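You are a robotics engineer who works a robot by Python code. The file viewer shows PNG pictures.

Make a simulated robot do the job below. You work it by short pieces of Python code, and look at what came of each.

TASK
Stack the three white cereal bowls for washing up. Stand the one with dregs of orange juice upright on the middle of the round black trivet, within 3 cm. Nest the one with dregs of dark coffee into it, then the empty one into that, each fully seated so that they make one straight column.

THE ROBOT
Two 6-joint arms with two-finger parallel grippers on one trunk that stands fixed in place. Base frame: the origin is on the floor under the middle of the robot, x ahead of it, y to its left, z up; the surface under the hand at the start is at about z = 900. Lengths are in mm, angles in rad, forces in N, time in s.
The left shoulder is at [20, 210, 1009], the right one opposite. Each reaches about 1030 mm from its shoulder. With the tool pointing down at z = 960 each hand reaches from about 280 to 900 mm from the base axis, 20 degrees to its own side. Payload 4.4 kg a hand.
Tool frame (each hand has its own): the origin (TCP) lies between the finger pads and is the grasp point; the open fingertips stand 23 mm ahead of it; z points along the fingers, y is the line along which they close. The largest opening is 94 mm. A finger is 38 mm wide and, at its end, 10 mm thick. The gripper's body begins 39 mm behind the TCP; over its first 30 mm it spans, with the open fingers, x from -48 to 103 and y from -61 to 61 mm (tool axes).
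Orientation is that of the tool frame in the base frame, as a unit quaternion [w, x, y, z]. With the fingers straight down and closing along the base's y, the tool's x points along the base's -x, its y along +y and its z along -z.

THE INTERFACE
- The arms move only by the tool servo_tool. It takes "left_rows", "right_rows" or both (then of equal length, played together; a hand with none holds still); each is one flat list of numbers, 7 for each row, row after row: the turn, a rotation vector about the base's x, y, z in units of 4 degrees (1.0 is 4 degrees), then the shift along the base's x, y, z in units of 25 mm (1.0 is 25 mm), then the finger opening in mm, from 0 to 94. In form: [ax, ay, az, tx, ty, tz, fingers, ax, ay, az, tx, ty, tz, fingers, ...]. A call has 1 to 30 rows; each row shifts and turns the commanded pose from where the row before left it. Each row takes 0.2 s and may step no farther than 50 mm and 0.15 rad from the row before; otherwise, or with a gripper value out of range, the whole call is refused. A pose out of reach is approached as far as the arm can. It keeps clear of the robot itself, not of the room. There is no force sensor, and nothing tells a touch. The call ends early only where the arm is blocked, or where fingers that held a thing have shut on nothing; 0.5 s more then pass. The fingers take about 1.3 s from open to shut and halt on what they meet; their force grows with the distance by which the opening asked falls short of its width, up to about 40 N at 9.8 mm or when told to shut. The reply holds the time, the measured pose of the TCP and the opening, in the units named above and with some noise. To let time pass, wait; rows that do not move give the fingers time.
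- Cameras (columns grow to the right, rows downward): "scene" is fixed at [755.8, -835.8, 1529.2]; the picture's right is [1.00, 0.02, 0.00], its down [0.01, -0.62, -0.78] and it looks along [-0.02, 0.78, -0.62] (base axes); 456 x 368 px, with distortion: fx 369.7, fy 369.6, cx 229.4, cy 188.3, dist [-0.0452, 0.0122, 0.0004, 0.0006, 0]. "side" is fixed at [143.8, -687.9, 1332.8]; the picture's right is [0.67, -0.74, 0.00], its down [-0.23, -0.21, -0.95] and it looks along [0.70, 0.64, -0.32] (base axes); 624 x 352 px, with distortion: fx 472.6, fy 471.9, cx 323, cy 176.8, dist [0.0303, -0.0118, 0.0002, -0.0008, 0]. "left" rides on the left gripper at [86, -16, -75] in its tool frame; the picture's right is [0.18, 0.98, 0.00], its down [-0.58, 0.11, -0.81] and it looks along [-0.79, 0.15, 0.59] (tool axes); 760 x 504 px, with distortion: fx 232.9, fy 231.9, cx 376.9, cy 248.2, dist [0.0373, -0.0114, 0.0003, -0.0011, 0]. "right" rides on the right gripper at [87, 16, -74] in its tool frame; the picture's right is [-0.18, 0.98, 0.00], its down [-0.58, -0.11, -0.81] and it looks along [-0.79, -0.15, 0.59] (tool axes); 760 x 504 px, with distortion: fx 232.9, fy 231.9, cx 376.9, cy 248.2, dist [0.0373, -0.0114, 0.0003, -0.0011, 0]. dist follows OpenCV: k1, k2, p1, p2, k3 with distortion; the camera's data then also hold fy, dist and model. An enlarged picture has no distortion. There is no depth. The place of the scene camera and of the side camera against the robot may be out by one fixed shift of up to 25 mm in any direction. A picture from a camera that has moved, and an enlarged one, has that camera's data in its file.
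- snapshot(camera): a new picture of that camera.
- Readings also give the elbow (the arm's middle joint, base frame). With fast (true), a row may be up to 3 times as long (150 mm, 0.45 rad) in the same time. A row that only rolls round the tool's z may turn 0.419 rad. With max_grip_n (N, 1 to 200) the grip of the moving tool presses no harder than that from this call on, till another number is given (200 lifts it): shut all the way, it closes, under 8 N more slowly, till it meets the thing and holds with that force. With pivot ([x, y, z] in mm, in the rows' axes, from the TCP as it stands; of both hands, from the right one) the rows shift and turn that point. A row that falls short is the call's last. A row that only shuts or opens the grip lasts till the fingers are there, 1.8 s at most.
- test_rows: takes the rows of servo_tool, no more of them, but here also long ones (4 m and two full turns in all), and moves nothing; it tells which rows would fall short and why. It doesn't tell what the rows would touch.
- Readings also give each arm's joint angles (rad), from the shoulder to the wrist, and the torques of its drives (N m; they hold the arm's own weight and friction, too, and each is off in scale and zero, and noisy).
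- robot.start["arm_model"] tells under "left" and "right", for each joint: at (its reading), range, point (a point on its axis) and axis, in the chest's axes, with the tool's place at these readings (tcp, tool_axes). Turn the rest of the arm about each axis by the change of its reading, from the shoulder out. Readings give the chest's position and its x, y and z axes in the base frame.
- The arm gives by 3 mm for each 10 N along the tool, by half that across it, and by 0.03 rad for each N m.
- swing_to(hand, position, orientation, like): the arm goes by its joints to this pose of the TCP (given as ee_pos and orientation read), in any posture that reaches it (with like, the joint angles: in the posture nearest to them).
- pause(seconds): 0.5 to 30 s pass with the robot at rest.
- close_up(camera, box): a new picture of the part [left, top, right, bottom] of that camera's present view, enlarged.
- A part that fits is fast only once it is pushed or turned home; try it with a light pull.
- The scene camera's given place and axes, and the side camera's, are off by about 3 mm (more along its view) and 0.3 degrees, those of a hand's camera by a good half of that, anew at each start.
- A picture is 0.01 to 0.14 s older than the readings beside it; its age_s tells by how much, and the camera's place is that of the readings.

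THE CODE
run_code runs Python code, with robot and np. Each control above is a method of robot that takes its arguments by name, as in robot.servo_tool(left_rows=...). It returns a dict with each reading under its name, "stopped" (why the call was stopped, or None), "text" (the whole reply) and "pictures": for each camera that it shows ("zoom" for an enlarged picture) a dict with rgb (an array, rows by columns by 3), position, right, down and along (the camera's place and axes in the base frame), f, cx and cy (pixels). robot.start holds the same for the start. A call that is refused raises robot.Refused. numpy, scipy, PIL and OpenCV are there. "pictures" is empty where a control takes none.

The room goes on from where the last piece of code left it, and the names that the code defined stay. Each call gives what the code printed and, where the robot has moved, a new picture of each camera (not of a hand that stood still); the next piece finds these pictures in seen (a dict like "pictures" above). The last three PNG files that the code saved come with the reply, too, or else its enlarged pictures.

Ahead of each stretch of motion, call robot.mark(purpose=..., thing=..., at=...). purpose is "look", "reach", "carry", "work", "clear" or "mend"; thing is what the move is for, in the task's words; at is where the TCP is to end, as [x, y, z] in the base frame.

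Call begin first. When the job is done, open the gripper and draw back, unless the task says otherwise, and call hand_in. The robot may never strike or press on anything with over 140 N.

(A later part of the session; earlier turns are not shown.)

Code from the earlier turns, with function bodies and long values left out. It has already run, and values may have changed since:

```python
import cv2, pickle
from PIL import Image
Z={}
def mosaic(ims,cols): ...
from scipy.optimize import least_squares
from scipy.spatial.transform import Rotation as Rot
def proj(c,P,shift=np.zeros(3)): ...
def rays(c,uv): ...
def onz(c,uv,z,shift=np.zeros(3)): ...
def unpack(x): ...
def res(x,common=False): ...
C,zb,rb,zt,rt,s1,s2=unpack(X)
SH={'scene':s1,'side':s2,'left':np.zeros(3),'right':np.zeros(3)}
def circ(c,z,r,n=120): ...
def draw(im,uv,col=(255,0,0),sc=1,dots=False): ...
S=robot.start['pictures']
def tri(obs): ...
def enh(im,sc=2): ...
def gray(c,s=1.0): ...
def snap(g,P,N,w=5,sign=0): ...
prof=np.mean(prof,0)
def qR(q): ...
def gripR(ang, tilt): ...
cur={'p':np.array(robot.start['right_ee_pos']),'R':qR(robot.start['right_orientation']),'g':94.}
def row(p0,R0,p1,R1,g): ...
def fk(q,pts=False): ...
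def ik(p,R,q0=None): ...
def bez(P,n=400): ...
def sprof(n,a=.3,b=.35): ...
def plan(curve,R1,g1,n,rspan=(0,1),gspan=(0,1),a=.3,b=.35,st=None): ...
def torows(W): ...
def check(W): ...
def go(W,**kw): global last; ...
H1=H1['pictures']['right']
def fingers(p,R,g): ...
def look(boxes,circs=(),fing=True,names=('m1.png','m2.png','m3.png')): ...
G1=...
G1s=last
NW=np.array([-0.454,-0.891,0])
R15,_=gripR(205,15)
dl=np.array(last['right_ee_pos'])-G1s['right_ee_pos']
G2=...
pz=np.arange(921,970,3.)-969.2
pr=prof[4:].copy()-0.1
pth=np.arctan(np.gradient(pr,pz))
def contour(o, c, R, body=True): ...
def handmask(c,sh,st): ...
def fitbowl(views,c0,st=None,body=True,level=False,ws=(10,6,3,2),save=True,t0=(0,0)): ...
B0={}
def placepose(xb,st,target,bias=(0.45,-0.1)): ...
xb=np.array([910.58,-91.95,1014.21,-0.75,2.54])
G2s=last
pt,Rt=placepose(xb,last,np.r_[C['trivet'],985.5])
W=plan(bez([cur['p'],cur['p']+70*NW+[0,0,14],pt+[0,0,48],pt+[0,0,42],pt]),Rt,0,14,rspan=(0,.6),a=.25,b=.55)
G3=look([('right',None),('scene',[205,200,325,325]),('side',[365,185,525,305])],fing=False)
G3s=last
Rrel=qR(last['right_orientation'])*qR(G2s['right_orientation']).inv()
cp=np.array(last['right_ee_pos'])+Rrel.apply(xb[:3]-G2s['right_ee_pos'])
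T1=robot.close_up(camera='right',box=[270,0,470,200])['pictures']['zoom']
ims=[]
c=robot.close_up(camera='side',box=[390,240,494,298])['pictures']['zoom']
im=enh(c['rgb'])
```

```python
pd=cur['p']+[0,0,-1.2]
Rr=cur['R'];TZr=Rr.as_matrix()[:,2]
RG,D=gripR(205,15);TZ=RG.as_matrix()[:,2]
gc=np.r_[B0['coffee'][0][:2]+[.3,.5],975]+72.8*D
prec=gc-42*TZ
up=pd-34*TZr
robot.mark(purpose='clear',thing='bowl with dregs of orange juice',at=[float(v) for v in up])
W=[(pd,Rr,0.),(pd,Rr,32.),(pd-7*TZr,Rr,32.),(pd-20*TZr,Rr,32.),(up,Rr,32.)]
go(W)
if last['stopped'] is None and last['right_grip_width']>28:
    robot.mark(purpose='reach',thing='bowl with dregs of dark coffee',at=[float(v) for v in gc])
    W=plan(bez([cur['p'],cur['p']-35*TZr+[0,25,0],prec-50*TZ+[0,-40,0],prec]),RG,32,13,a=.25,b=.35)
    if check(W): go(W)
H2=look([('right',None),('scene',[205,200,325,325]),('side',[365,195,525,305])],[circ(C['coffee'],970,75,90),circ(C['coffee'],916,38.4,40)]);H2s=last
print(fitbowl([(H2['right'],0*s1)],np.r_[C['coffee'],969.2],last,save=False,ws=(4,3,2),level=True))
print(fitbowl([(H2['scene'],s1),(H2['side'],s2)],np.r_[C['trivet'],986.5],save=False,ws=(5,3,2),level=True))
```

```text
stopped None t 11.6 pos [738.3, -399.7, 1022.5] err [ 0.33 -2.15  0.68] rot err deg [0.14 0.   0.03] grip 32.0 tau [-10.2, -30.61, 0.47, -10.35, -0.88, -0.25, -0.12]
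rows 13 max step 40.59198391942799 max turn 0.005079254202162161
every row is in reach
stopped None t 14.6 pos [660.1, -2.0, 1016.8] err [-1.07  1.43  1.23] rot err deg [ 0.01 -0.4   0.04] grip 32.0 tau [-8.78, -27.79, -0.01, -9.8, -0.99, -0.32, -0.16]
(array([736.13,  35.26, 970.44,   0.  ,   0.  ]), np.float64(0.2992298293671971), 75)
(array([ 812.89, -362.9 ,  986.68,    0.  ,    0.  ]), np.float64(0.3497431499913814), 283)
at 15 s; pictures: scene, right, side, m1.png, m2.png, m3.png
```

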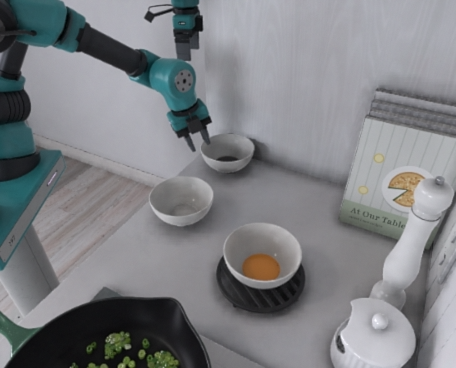

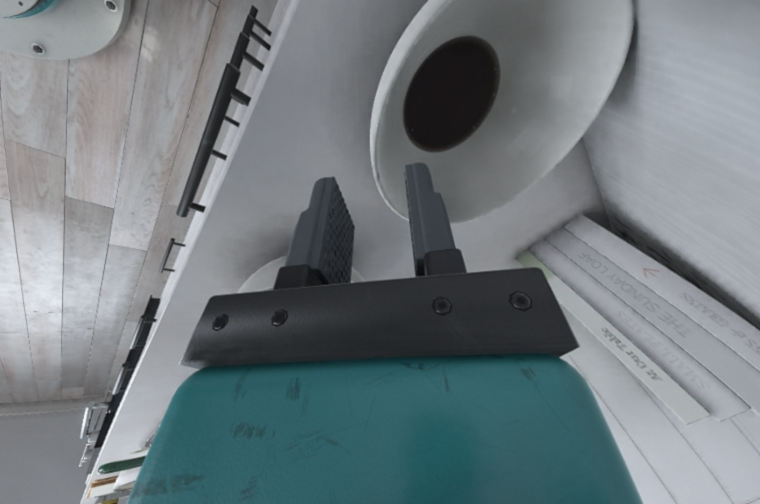

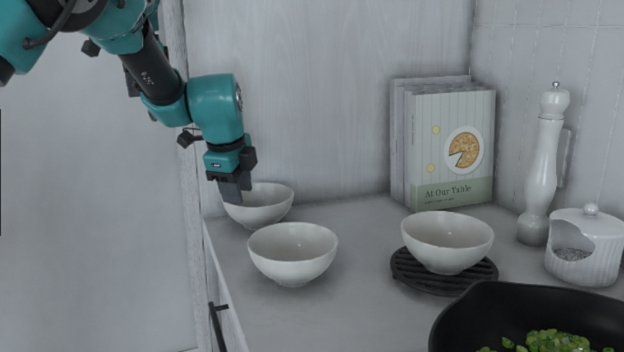

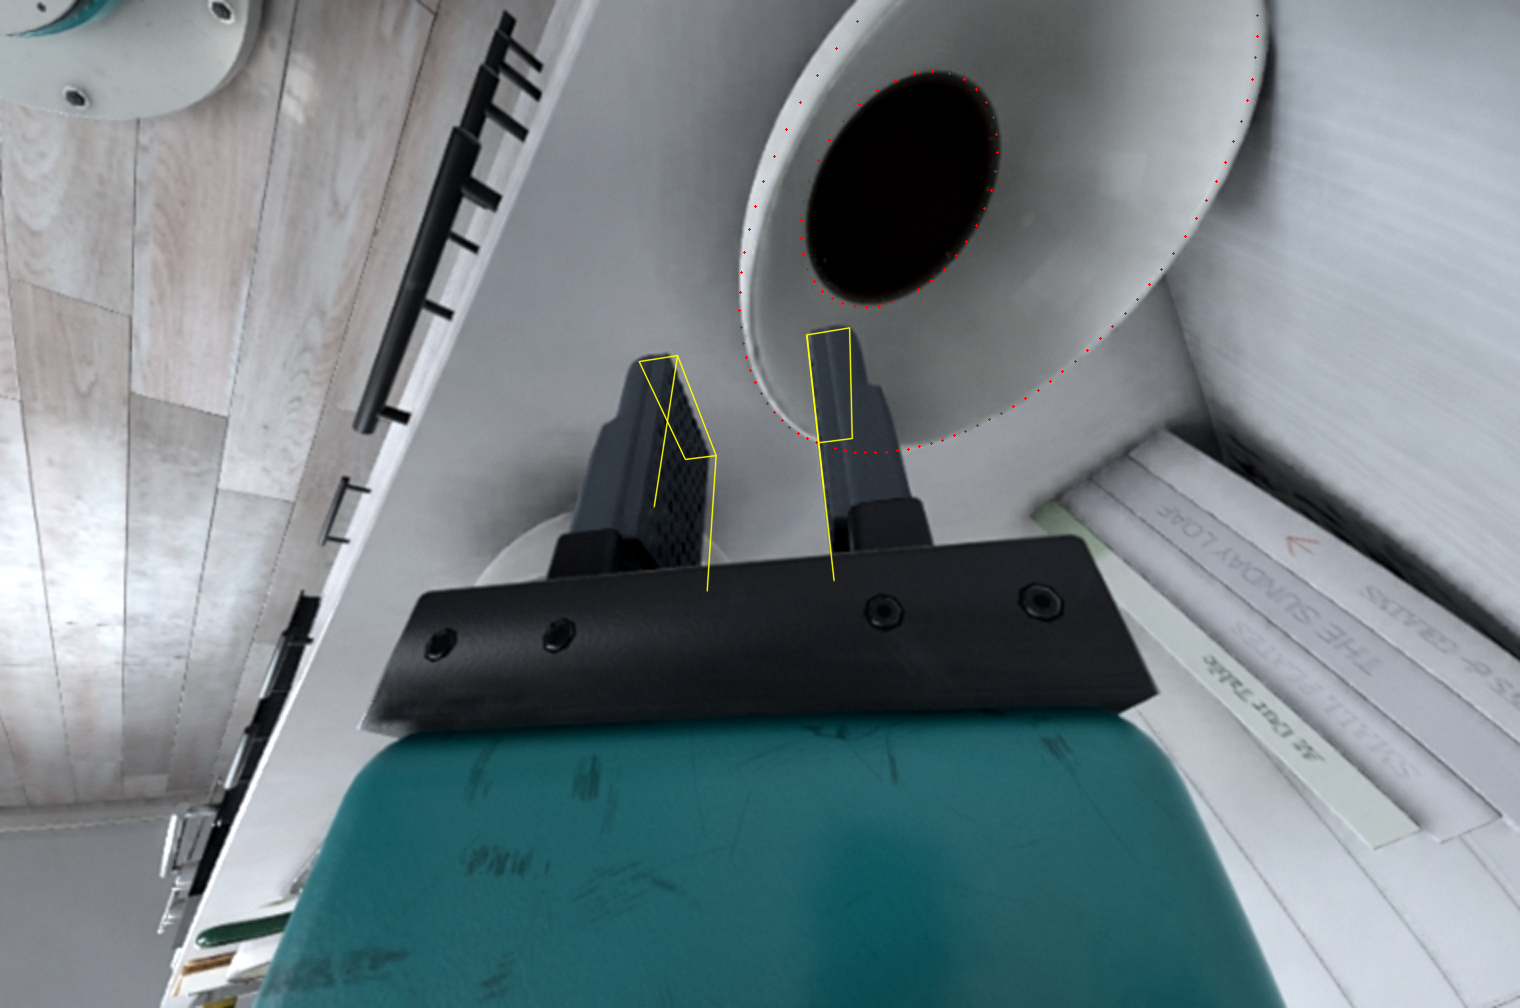

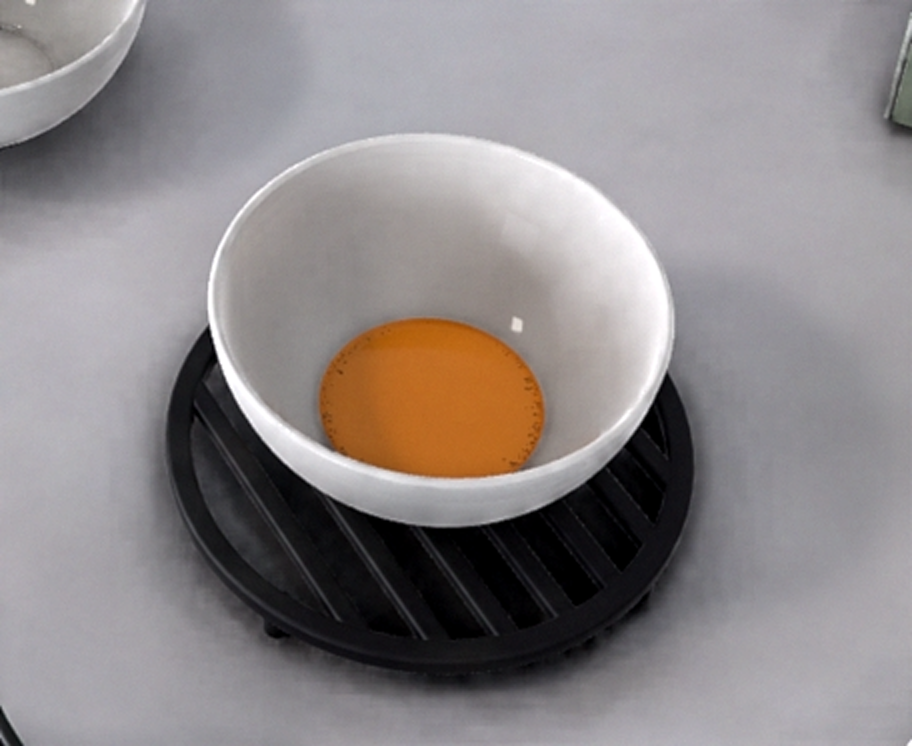

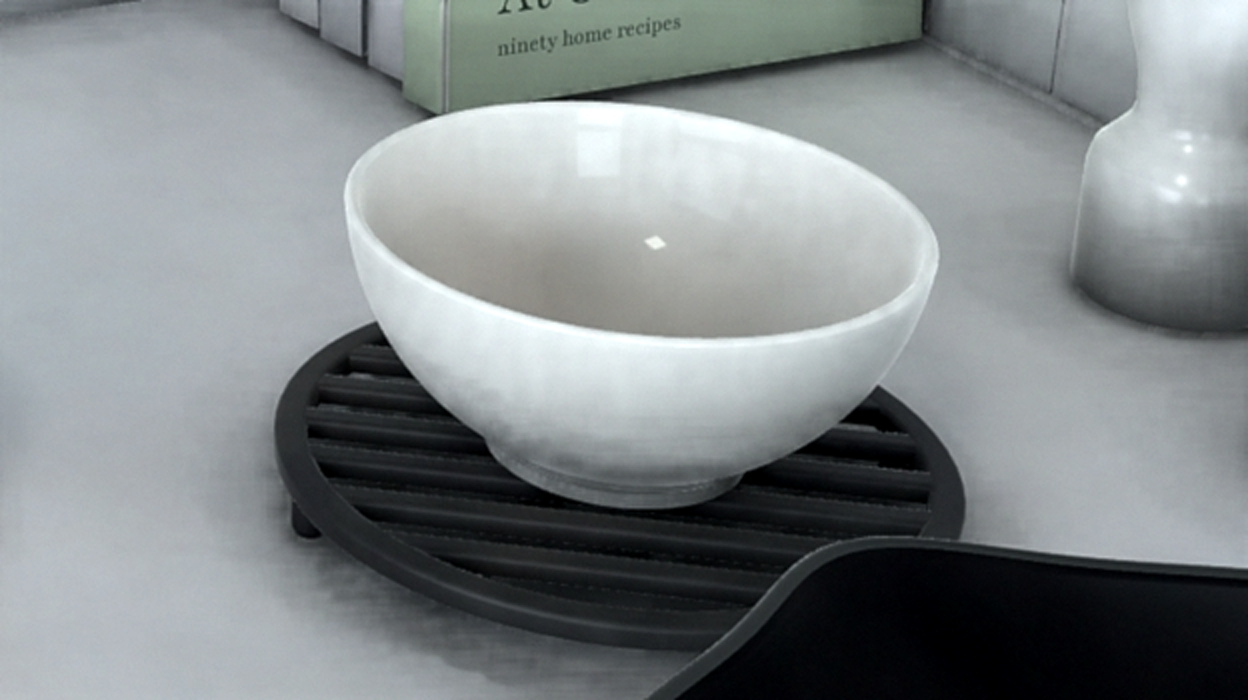

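```python
J1=np.array([812.9,-362.9,986.7])
gc=np.r_[736.8,33.0,974.8]+72.8*D
W=plan(bez([cur['p'],gc]),RG,24,5,gspan=(.3,1))
W.append((gc,RG,0.))
go(W)
G4=look([('right',None),('scene',[175,110,270,188]),('side',[190,165,314,235])],fing=False);G4s=last
print(fitbowl([(G4['right'],0*s1)],np.r_[736.5,34.5,970],last,save=False,ws=(5,3,2)))
print(fitbowl([(G4['scene'],s1),(G4['side'],s2)],B0['coffee'][0][:3],last,save=False,ws=(6,3,2),t0=(.3,-.2)))
```

```text
stopped None t 16.6 pos [671.5, 3.1, 977.1] err [0.68 0.87 2.3 ] rot err deg [ 0.35 -0.74 -0.1 ] grip 6.2 tau [-10.06, -25.78, 0.26, -8.26, -0.69, -0.23, -0.11]
(array([734.63,  33.47, 972.07,   0.47,   0.12]), np.float64(0.19517805916138353), 67)
(array([735.  ,  33.06, 970.32,  -0.09,   0.48]), np.float64(0.16631779825883605), 155)
at 17 s; pictures: scene, right, side, m1.png, m2.png, m3.png
```

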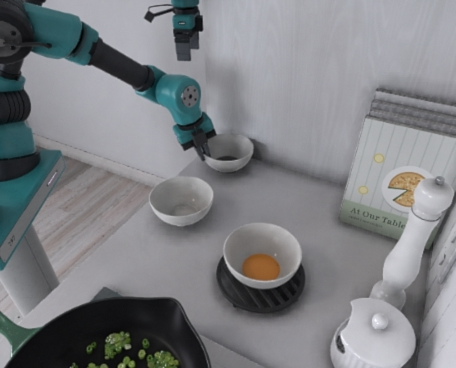

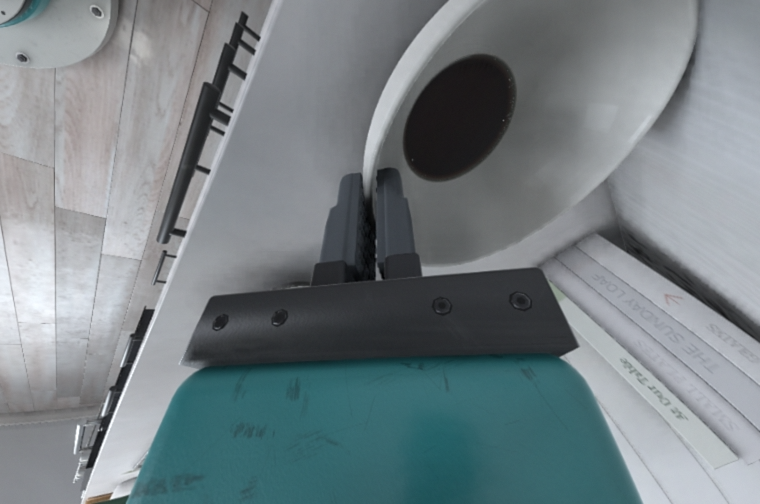

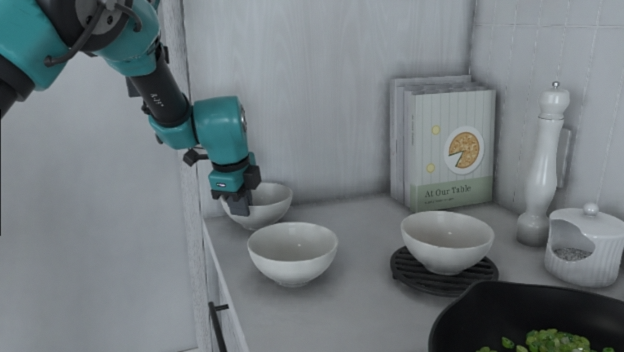

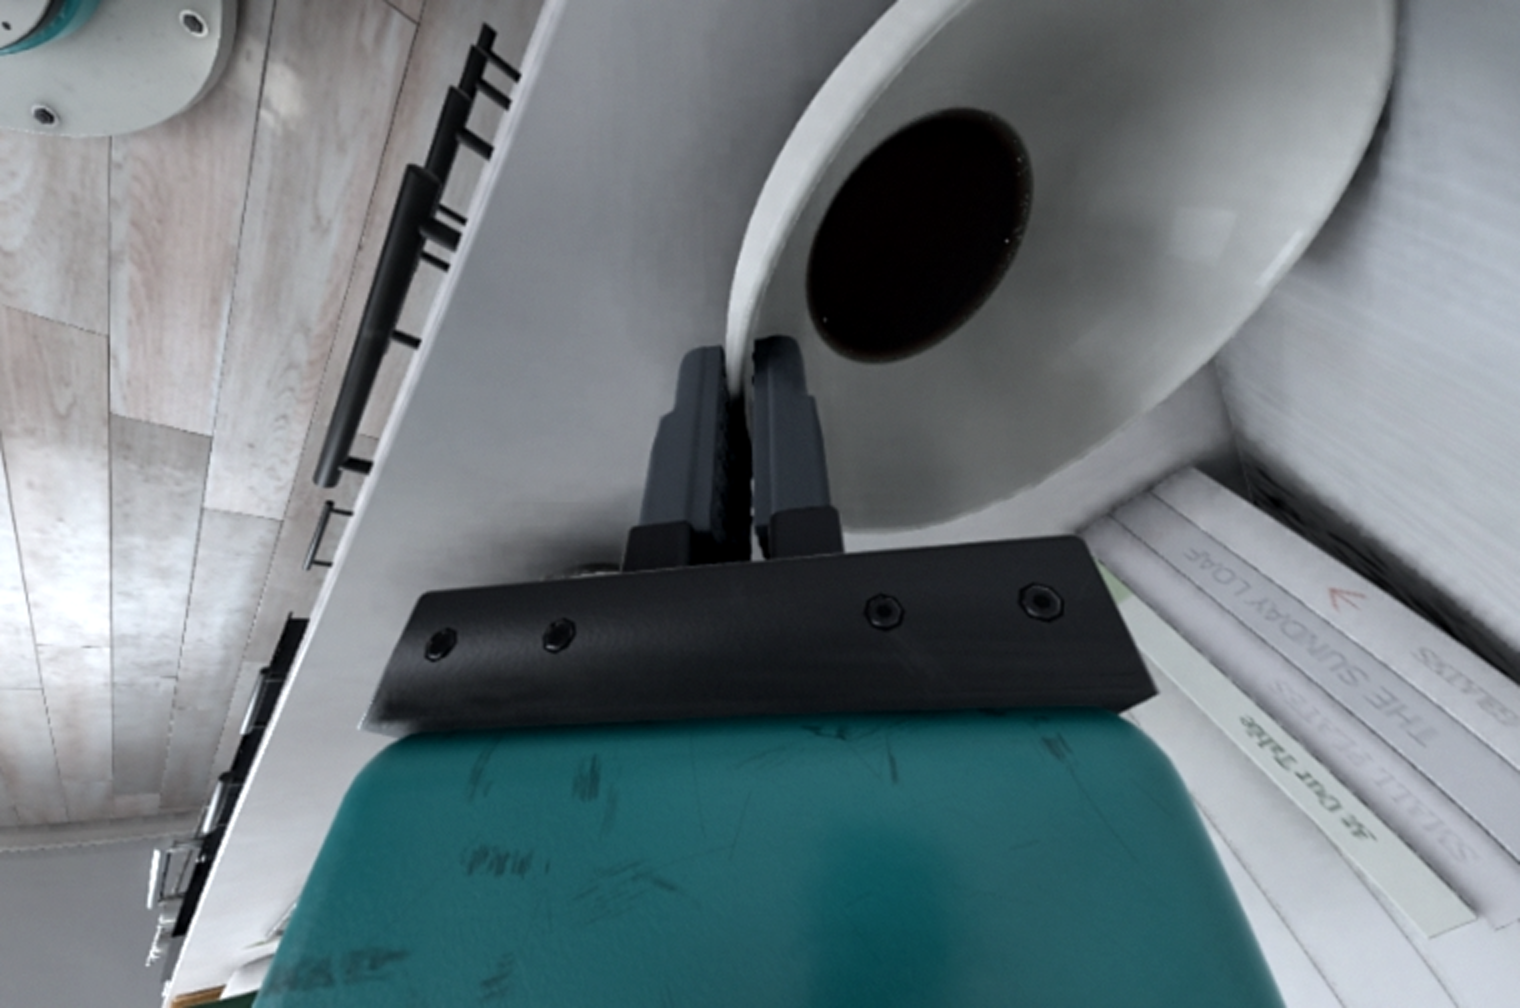

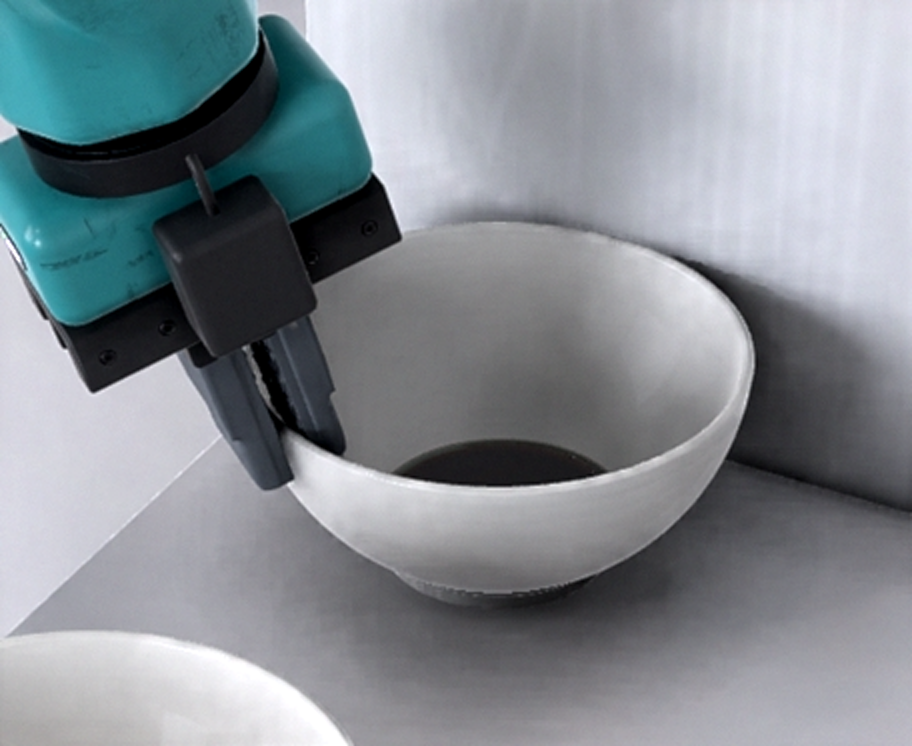

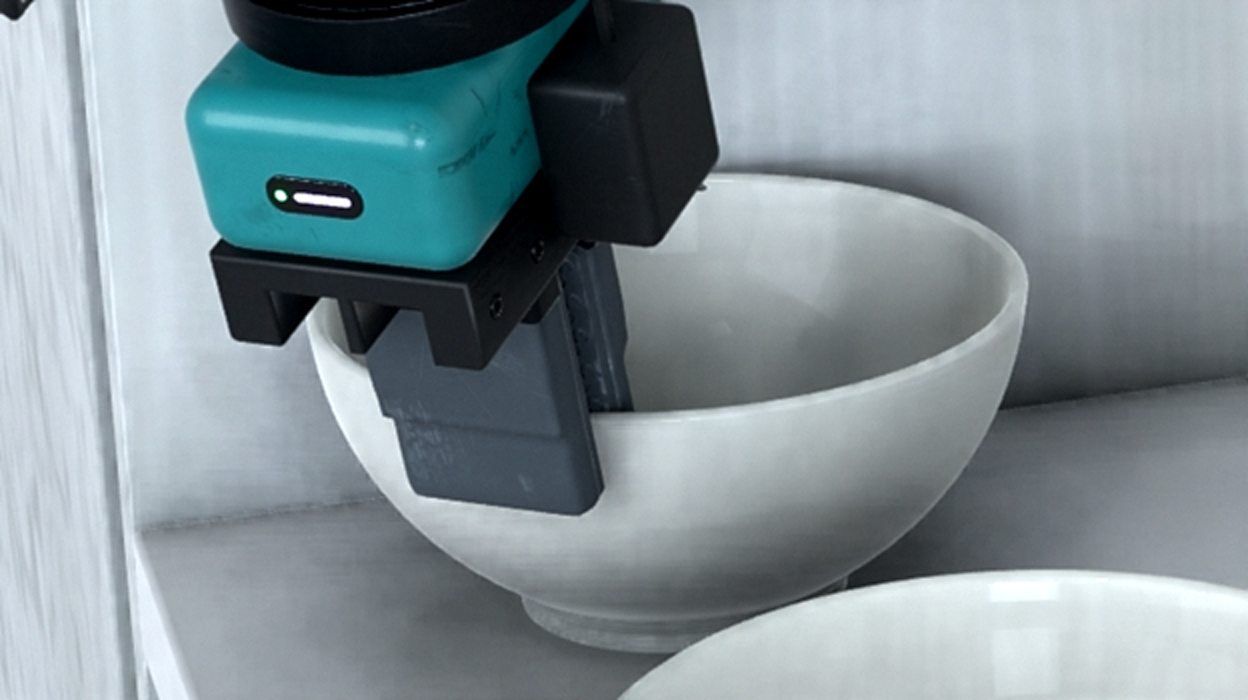

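```python
PZ=np.r_[-67.9,-61.5,-56,-52,pz];PR=np.r_[33,34,41,46,pr]
def clearance(c,others):
    t=np.linspace(0,2*np.pi,48,endpoint=False);zz=np.r_[-67.9,-67.9,PZ];rr=np.r_[10,22,PR]
    P=np.stack([np.outer(rr,np.cos(t)).ravel(),np.outer(rr,np.sin(t)).ravel(),np.repeat(zz,48)],1)+c
    zf=np.linspace(-67.9,0,70);rf=np.interp(zf,PZ,PR)-2.25;out=[]
    for o in others:
        r_=np.linalg.norm(P[:,:2]-o[:2],axis=1);z_=P[:,2]-o[2]
        out.append(np.hypot(r_[:,None]-rf,z_[:,None]-zf).min()-2.25)
    out.append((c-[677.5,151.3,0])@NW-75.2)
    return np.array(out)
R18,_=gripR(205,18)
off=np.array([-66.4,-31.0,5.6])
seat=J1+[0,0,20]+off;hov=seat+[0,0,24]
R_=cur['p']
curve=bez([R_,R_+[0,0,75]+22*NW,R_+[35,-130,135],hov+[-5,110,75],hov+[0,0,80],hov])
W=plan(curve,R18,0,20,rspan=(0,.12),a=.3,b=.45)
for p,R,g in W: print(p,clearance(p-off,[J1,B0['empty'][0][:3]]))
check(W)
```

```text
[670.34   1.05 978.9 ] [252.57  85.5    4.16]
[669.64  -3.61 990.59] [247.8   82.36   8.63]
[ 670.39  -14.05 1007.65] [237.89  77.04  17.59]
[ 673.7   -31.55 1026.72] [222.14  70.48  31.68]
[ 679.43  -55.3  1044.81] [201.32  64.45  50.24]
[ 686.61  -83.12 1060.31] [177.51  60.56  71.77]
[ 694.29 -112.75 1072.74] [152.94  59.92  94.67]
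[ 702.01 -143.34 1082.52] [128.62  57.92 118.43]
[ 709.54 -174.61 1090.07] [105.14  60.6  142.87]
[ 716.74 -206.38 1095.57] [ 83.34  66.58 167.91]
[ 723.52 -238.52 1099.08] [ 62.07  75.19 193.47]
[ 729.76 -270.76 1100.45] [ 42.02  86.5  219.37]
[ 735.21 -302.14 1099.33] [ 36.88  99.7  244.84]
[ 739.69 -331.4  1095.24] [ 32.79 110.2  268.89]
[ 743.04 -357.04 1087.5 ] [ 25.2  119.05 290.21]
[ 745.17 -376.87 1075.57] [ 25.22 124.19 306.91]
[ 746.16 -388.52 1060.84] [ 23.87 124.36 316.84]
[ 746.45 -392.91 1047.66] [ 17.64 121.58 320.62]
[ 746.5  -393.84 1039.18] [ 13.19 118.93 321.43]
[ 746.5 -393.9 1036.3] [ 11.43 117.93 321.48]
rows 20 max step 33.036568780762146 max turn 0.01880792389505595
every row is in reach
at 17 s; pictures: scene, side
```

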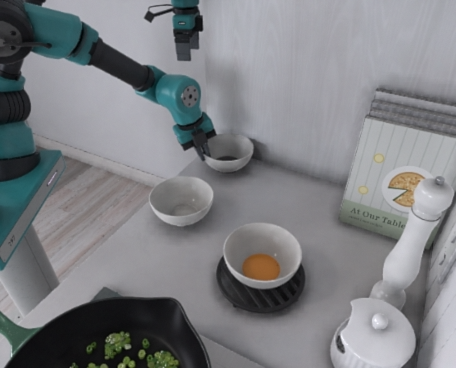

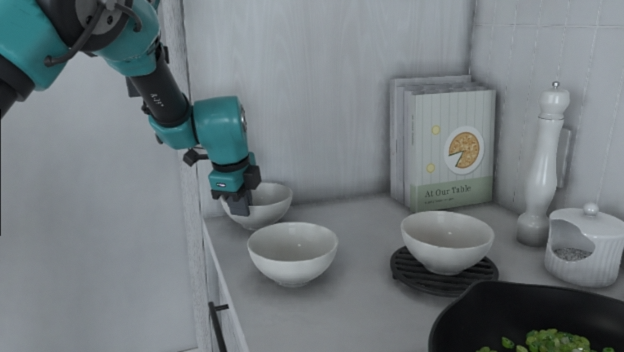

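```python
robot.mark(purpose='carry',thing='bowl with dregs of dark coffee',at=[float(v) for v in seat])
go(W)
BS=[205,175,325,315];BD=[365,170,525,300]
G5=look([('right',None),('scene',BS),('side',BD)],fing=False,names=('m3.png','m1.png','m2.png'));G5s=last
c0=np.array(last['right_ee_pos'])-off
print(c0)
print(fitbowl([(G5['right'],0*s1)],c0+[-1,1.5,0],last,save=False,ws=(5,3,2)))
for v in [(H2['scene'],s1),(H2['side'],s2)]: print('J',fitbowl([v],J1,save=False,ws=(5,3,2)))
for v in [(G5['scene'],s1),(G5['side'],s2)]: print('C',fitbowl([v],c0,last,save=False,ws=(6,4,3,2)))
print(fitbowl([(G5['scene'],s1),(G5['side'],s2)],c0,last,ws=(6,4,3,2),t0=(.4,-.1)))
```

```text
stopped None t 21.1 pos [747.4, -395.0, 1036.3] err [ 0.9 -1.1 -0. ] rot err deg [ 0.22 -0.13 -0.07] grip 5.6 tau [-10.46, -32.88, -0.03, -12.11, -1.13, -1.03, -0.06]
[ 813.8 -364.  1030.7]
(array([ 809.58, -362.37, 1032.05,    0.67,    1.18]), np.float64(0.13517491375499785), 65)
J (array([ 813.87, -362.98,  985.5 ,    1.22,    0.94]), np.float64(0.13110511038657024), 136)
J (array([ 810.37, -363.81,  988.04,    0.22,   -0.1 ]), np.float64(0.11895563016209369), 147)
C (array([ 812.13, -360.48, 1023.14,   -0.2 ,    0.03]), np.float64(0.18998560705050954), 88)
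C (array([ 808.14, -364.77, 1031.15,    0.08,   -0.75]), np.float64(0.1317576125782806), 81)
(array([ 812.  , -363.13, 1027.89,   -0.65,    0.63]), np.float64(0.42515671728795656), 172)
at 21 s; pictures: scene, right, side, m3.png, m1.png, m2.png
```

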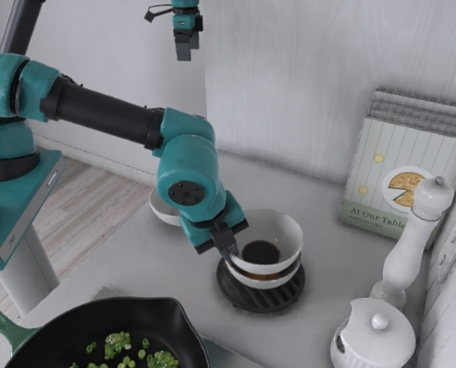

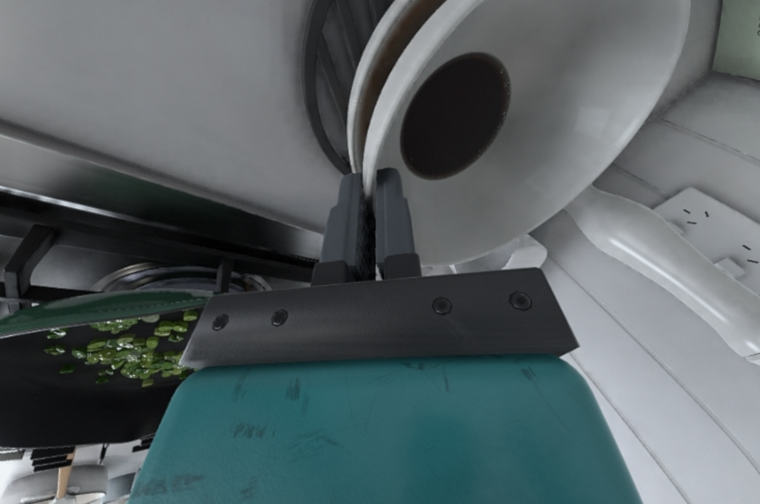

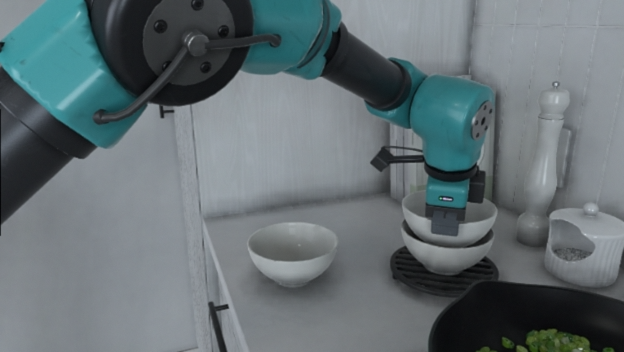

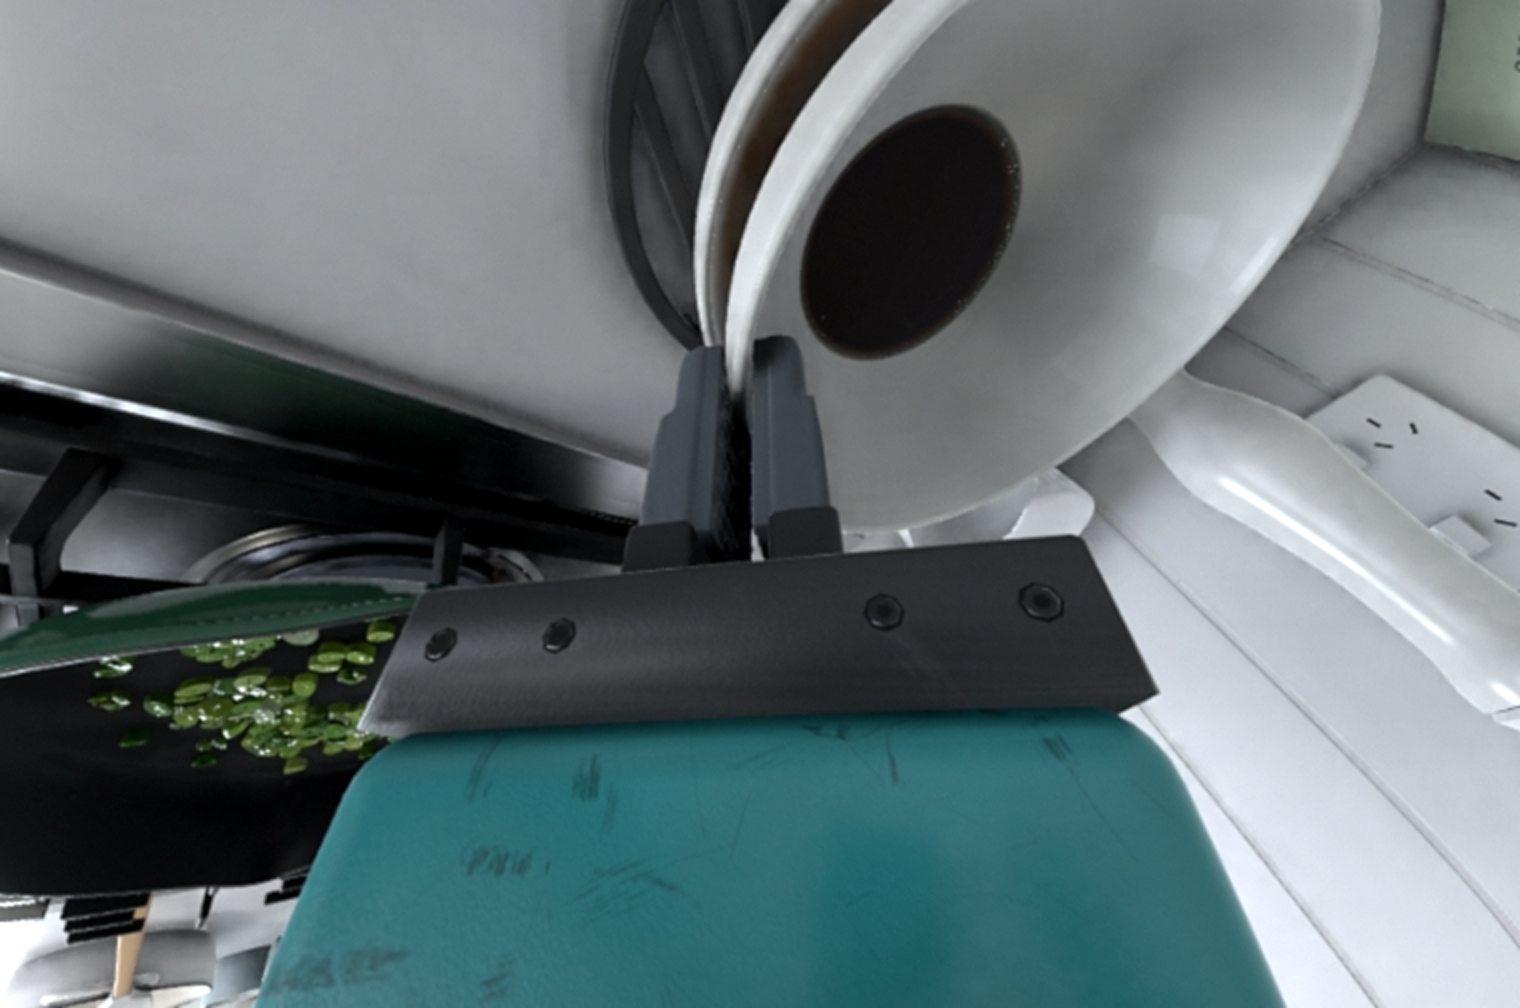

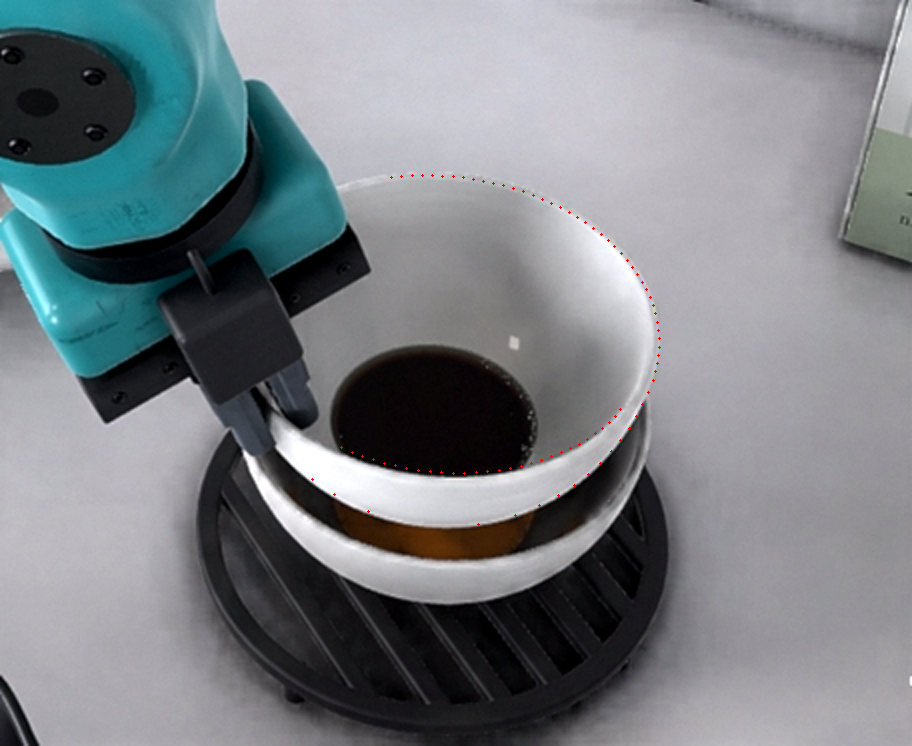

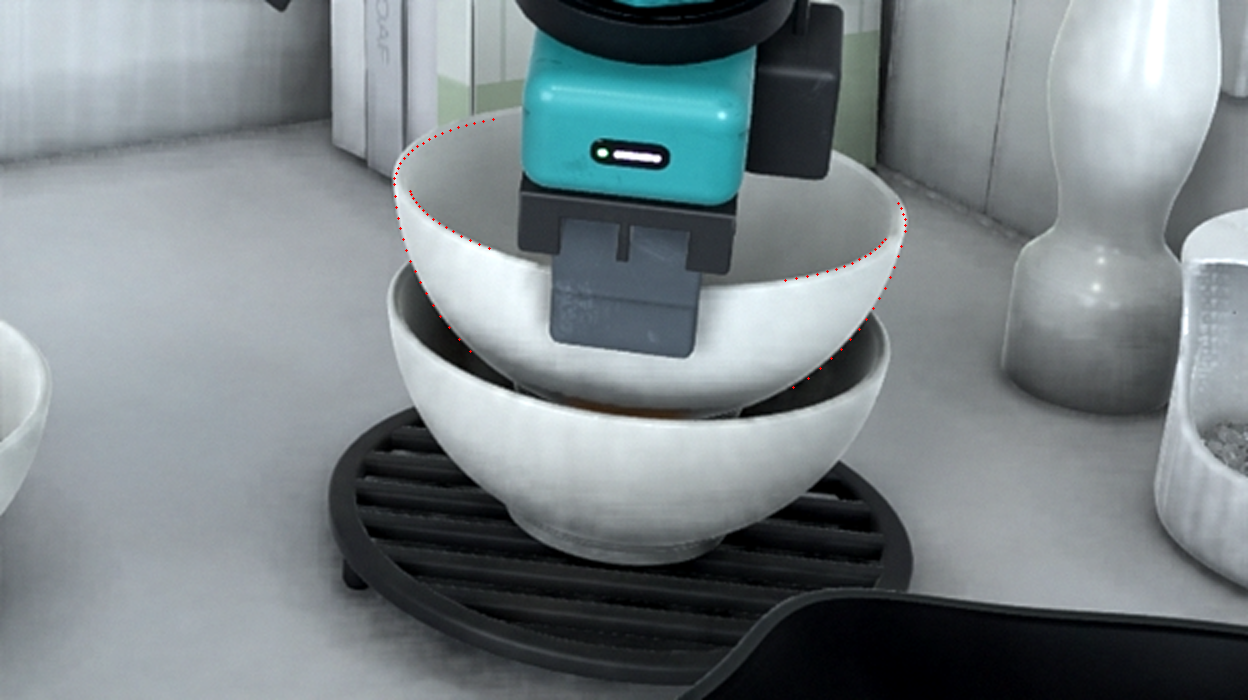

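```python
snap0=snap
def snap(g,P,N,w=5,sign=-1): return snap0(g,P,N,w,sign)
SL={}
for cam in ('scene','side'):
    f_=fitbowl([(H2[cam],SH[cam])],J1,save=False,ws=(5,3,2),level=True);SL[cam]=SH[cam]+J1-f_[0][:3];print(cam,f_,fitbowl([(H2[cam],SL[cam])],J1,save=False,ws=(3,2)))
fj=fitbowl([(H2[c],SL[c]) for c in SL],J1,save=False,ws=(3,2));print('J',fj)
fake=dict(G5s);fake['right_ee_pos']=list(np.array(G5s['right_ee_pos'])-[0,0,43])
fjm=fitbowl([(H2[c],SL[c]) for c in SL],J1,fake,save=False,ws=(3,2));print('J masked',fjm)
print('G3',fitbowl([(G3[c],SL[c]) for c in SL],J1,G3s,save=False,ws=(5,3,2)))
for c in SL: print('C',fitbowl([(G5[c],SL[c])],c0,G5s,save=False,ws=(6,4,3,2)))
fc=fitbowl([(G5[c],SL[c]) for c in SL],c0,G5s,ws=(6,4,3,2));print('C',fc)
def inhand(G,st):
    # pose of the bowl in the tool frame from the hand camera, seen as if the tool were at R18
    c=dict(G['right']);c0_=S['right'];R0=qR(robot.start['right_orientation']);Rx=R18*R0.inv()
    c['position']=Rx.apply(np.array(c0_['position'])-robot.start['right_ee_pos'])
    for k in('right','down','along'): c[k]=Rx.apply(c0_[k])
    q=R18.as_quat();s_={'right_ee_pos':[0,0,0],'right_orientation':[q[3],*q[:3]],'right_grip_width':6}
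    return fitbowl([(c,np.zeros(3))],-off+[-1.5,1.5,0],s_,save=False,ws=(6,4,3,2,2))
for n,G,st in(('G2',G2,G2s),('G3',G3,G3s),('G4',G4,G4s),('G5',G5,G5s)): print(n,inhand(G,st))
```

```text
scene (array([ 812.66, -368.7 ,  991.91,    0.  ,    0.  ]), np.float64(0.41760784885754654), 136) (array([ 814.14, -357.22,  980.33,    1.23,    0.97]), np.float64(0.1281382090607532), 136)
side (array([ 807.78, -364.9 ,  989.27,    0.  ,    0.  ]), np.float64(0.12798196826996563), 147) (array([ 815.55, -361.76,  985.45,    0.21,   -0.1 ]), np.float64(0.09729266539635896), 147)
J (array([ 812.98, -362.86,  986.66,    0.17,    0.01]), np.float64(0.17917604990238567), 282)
J masked (array([ 812.88, -362.77,  986.59,    0.24,    0.33]), np.float64(0.2122262368822989), 157)
G3 (array([ 812.29, -362.5 ,  987.6 ,   -0.08,   -1.1 ]), np.float64(0.2234428904210029), 157)
C (array([ 811.18, -359.88, 1024.88,    0.41,    0.85]), np.float64(0.17226261151041278), 74)
C (array([ 813.19, -362.78, 1028.59,    0.07,   -0.72]), np.float64(0.13120247656623357), 82)
C (array([ 810.41, -364.06, 1029.52,   -0.04,   -0.14]), np.float64(0.245881865195101), 158)
G2 (array([60.24, 31.89, -1.74,  0.5 ,  0.57]), np.float64(0.11148583066672987), 52)
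G3 (array([59.95, 31.91, -1.38,  0.33,  0.92]), np.float64(0.16789858104479594), 59)
G4 (array([65.62, 34.15, -7.43,  1.04, -3.97]), np.float64(0.14705253276991762), 45)
G5 (array([60.65, 32.68, -3.69,  0.43,  0.48]), np.float64(0.0636642815822099), 61)
at 21 s; pictures: m1.png, m2.png
```

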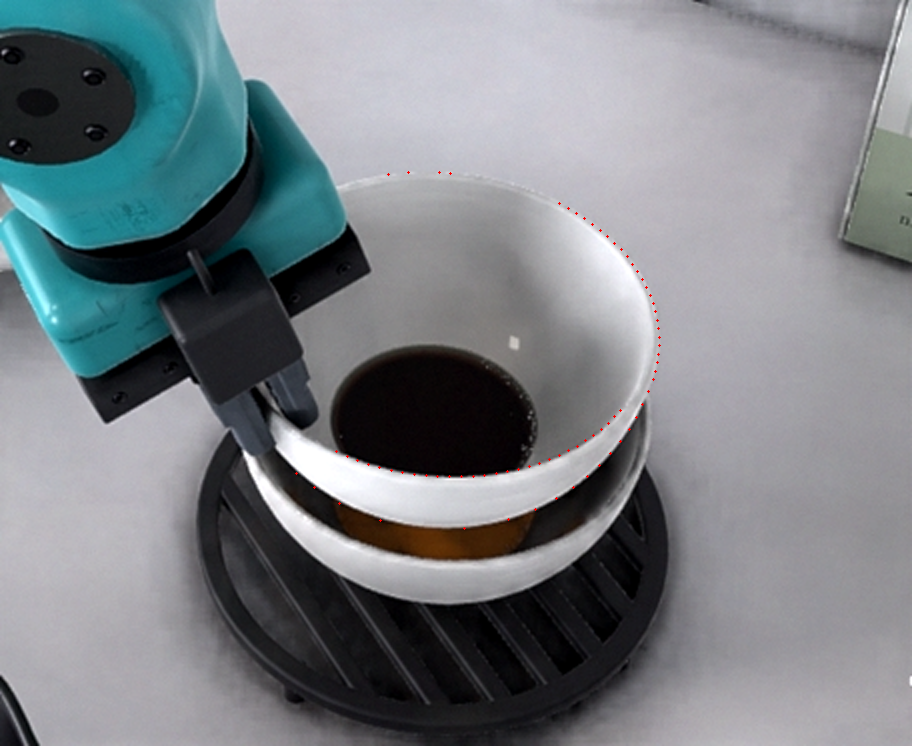

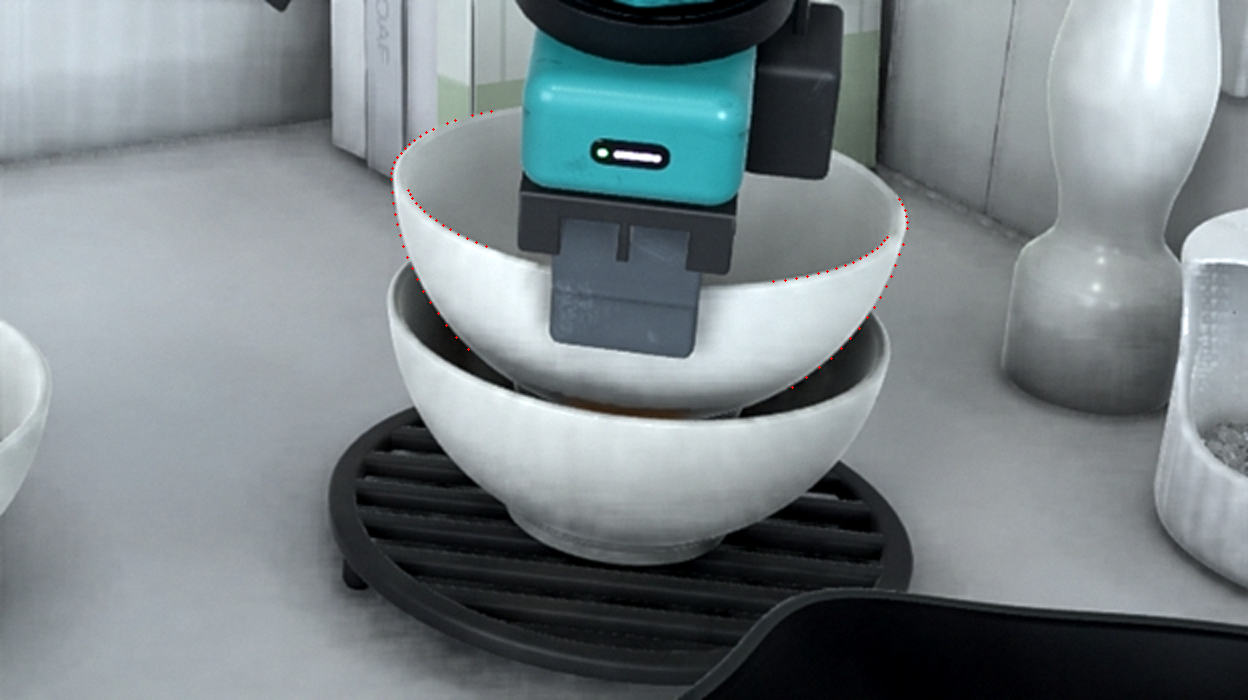

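```python
ps=cur['p']+[2.0,0.7,-24.5]
W=plan(bez([cur['p'],cur['p']+[2.0,0.7,-8],ps]),R18,0,5,a=.3,b=.6)
go(W)
G6=look([('right',None),('scene',BS),('side',[385,190,510,285])],fing=False,names=('m3.png','m1.png','m2.png'));G6s=last
c1=fc[0][:3]+np.array(last['right_ee_pos'])-G5s['right_ee_pos'];print(c1)
print('C',fitbowl([(G6[c],SL[c]) for c in SL],c1,G6s,ws=(5,3,2),save=False))
print(inhand(G6,G6s))
```

```text
stopped None t 22.3 pos [747.3, -395.1, 1018.1] err [-1.2 -1.9  6.3] rot err deg [ 0.59 -0.63 -0.11] grip 5.7 tau [-7.95, -25.95, 0.55, -7.46, -0.52, -0.39, -0.31]
[ 810.31 -364.16 1011.32]
C (array([ 812.49, -363.48, 1011.35,    0.33,   -0.16]), np.float64(0.25568349944757895), 151)
(array([60.67, 32.74, -3.56,  0.46,  0.41]), np.float64(0.10282540189735756), 61)
at 22 s; pictures: scene, right, side, m3.png, m1.png, m2.png
```

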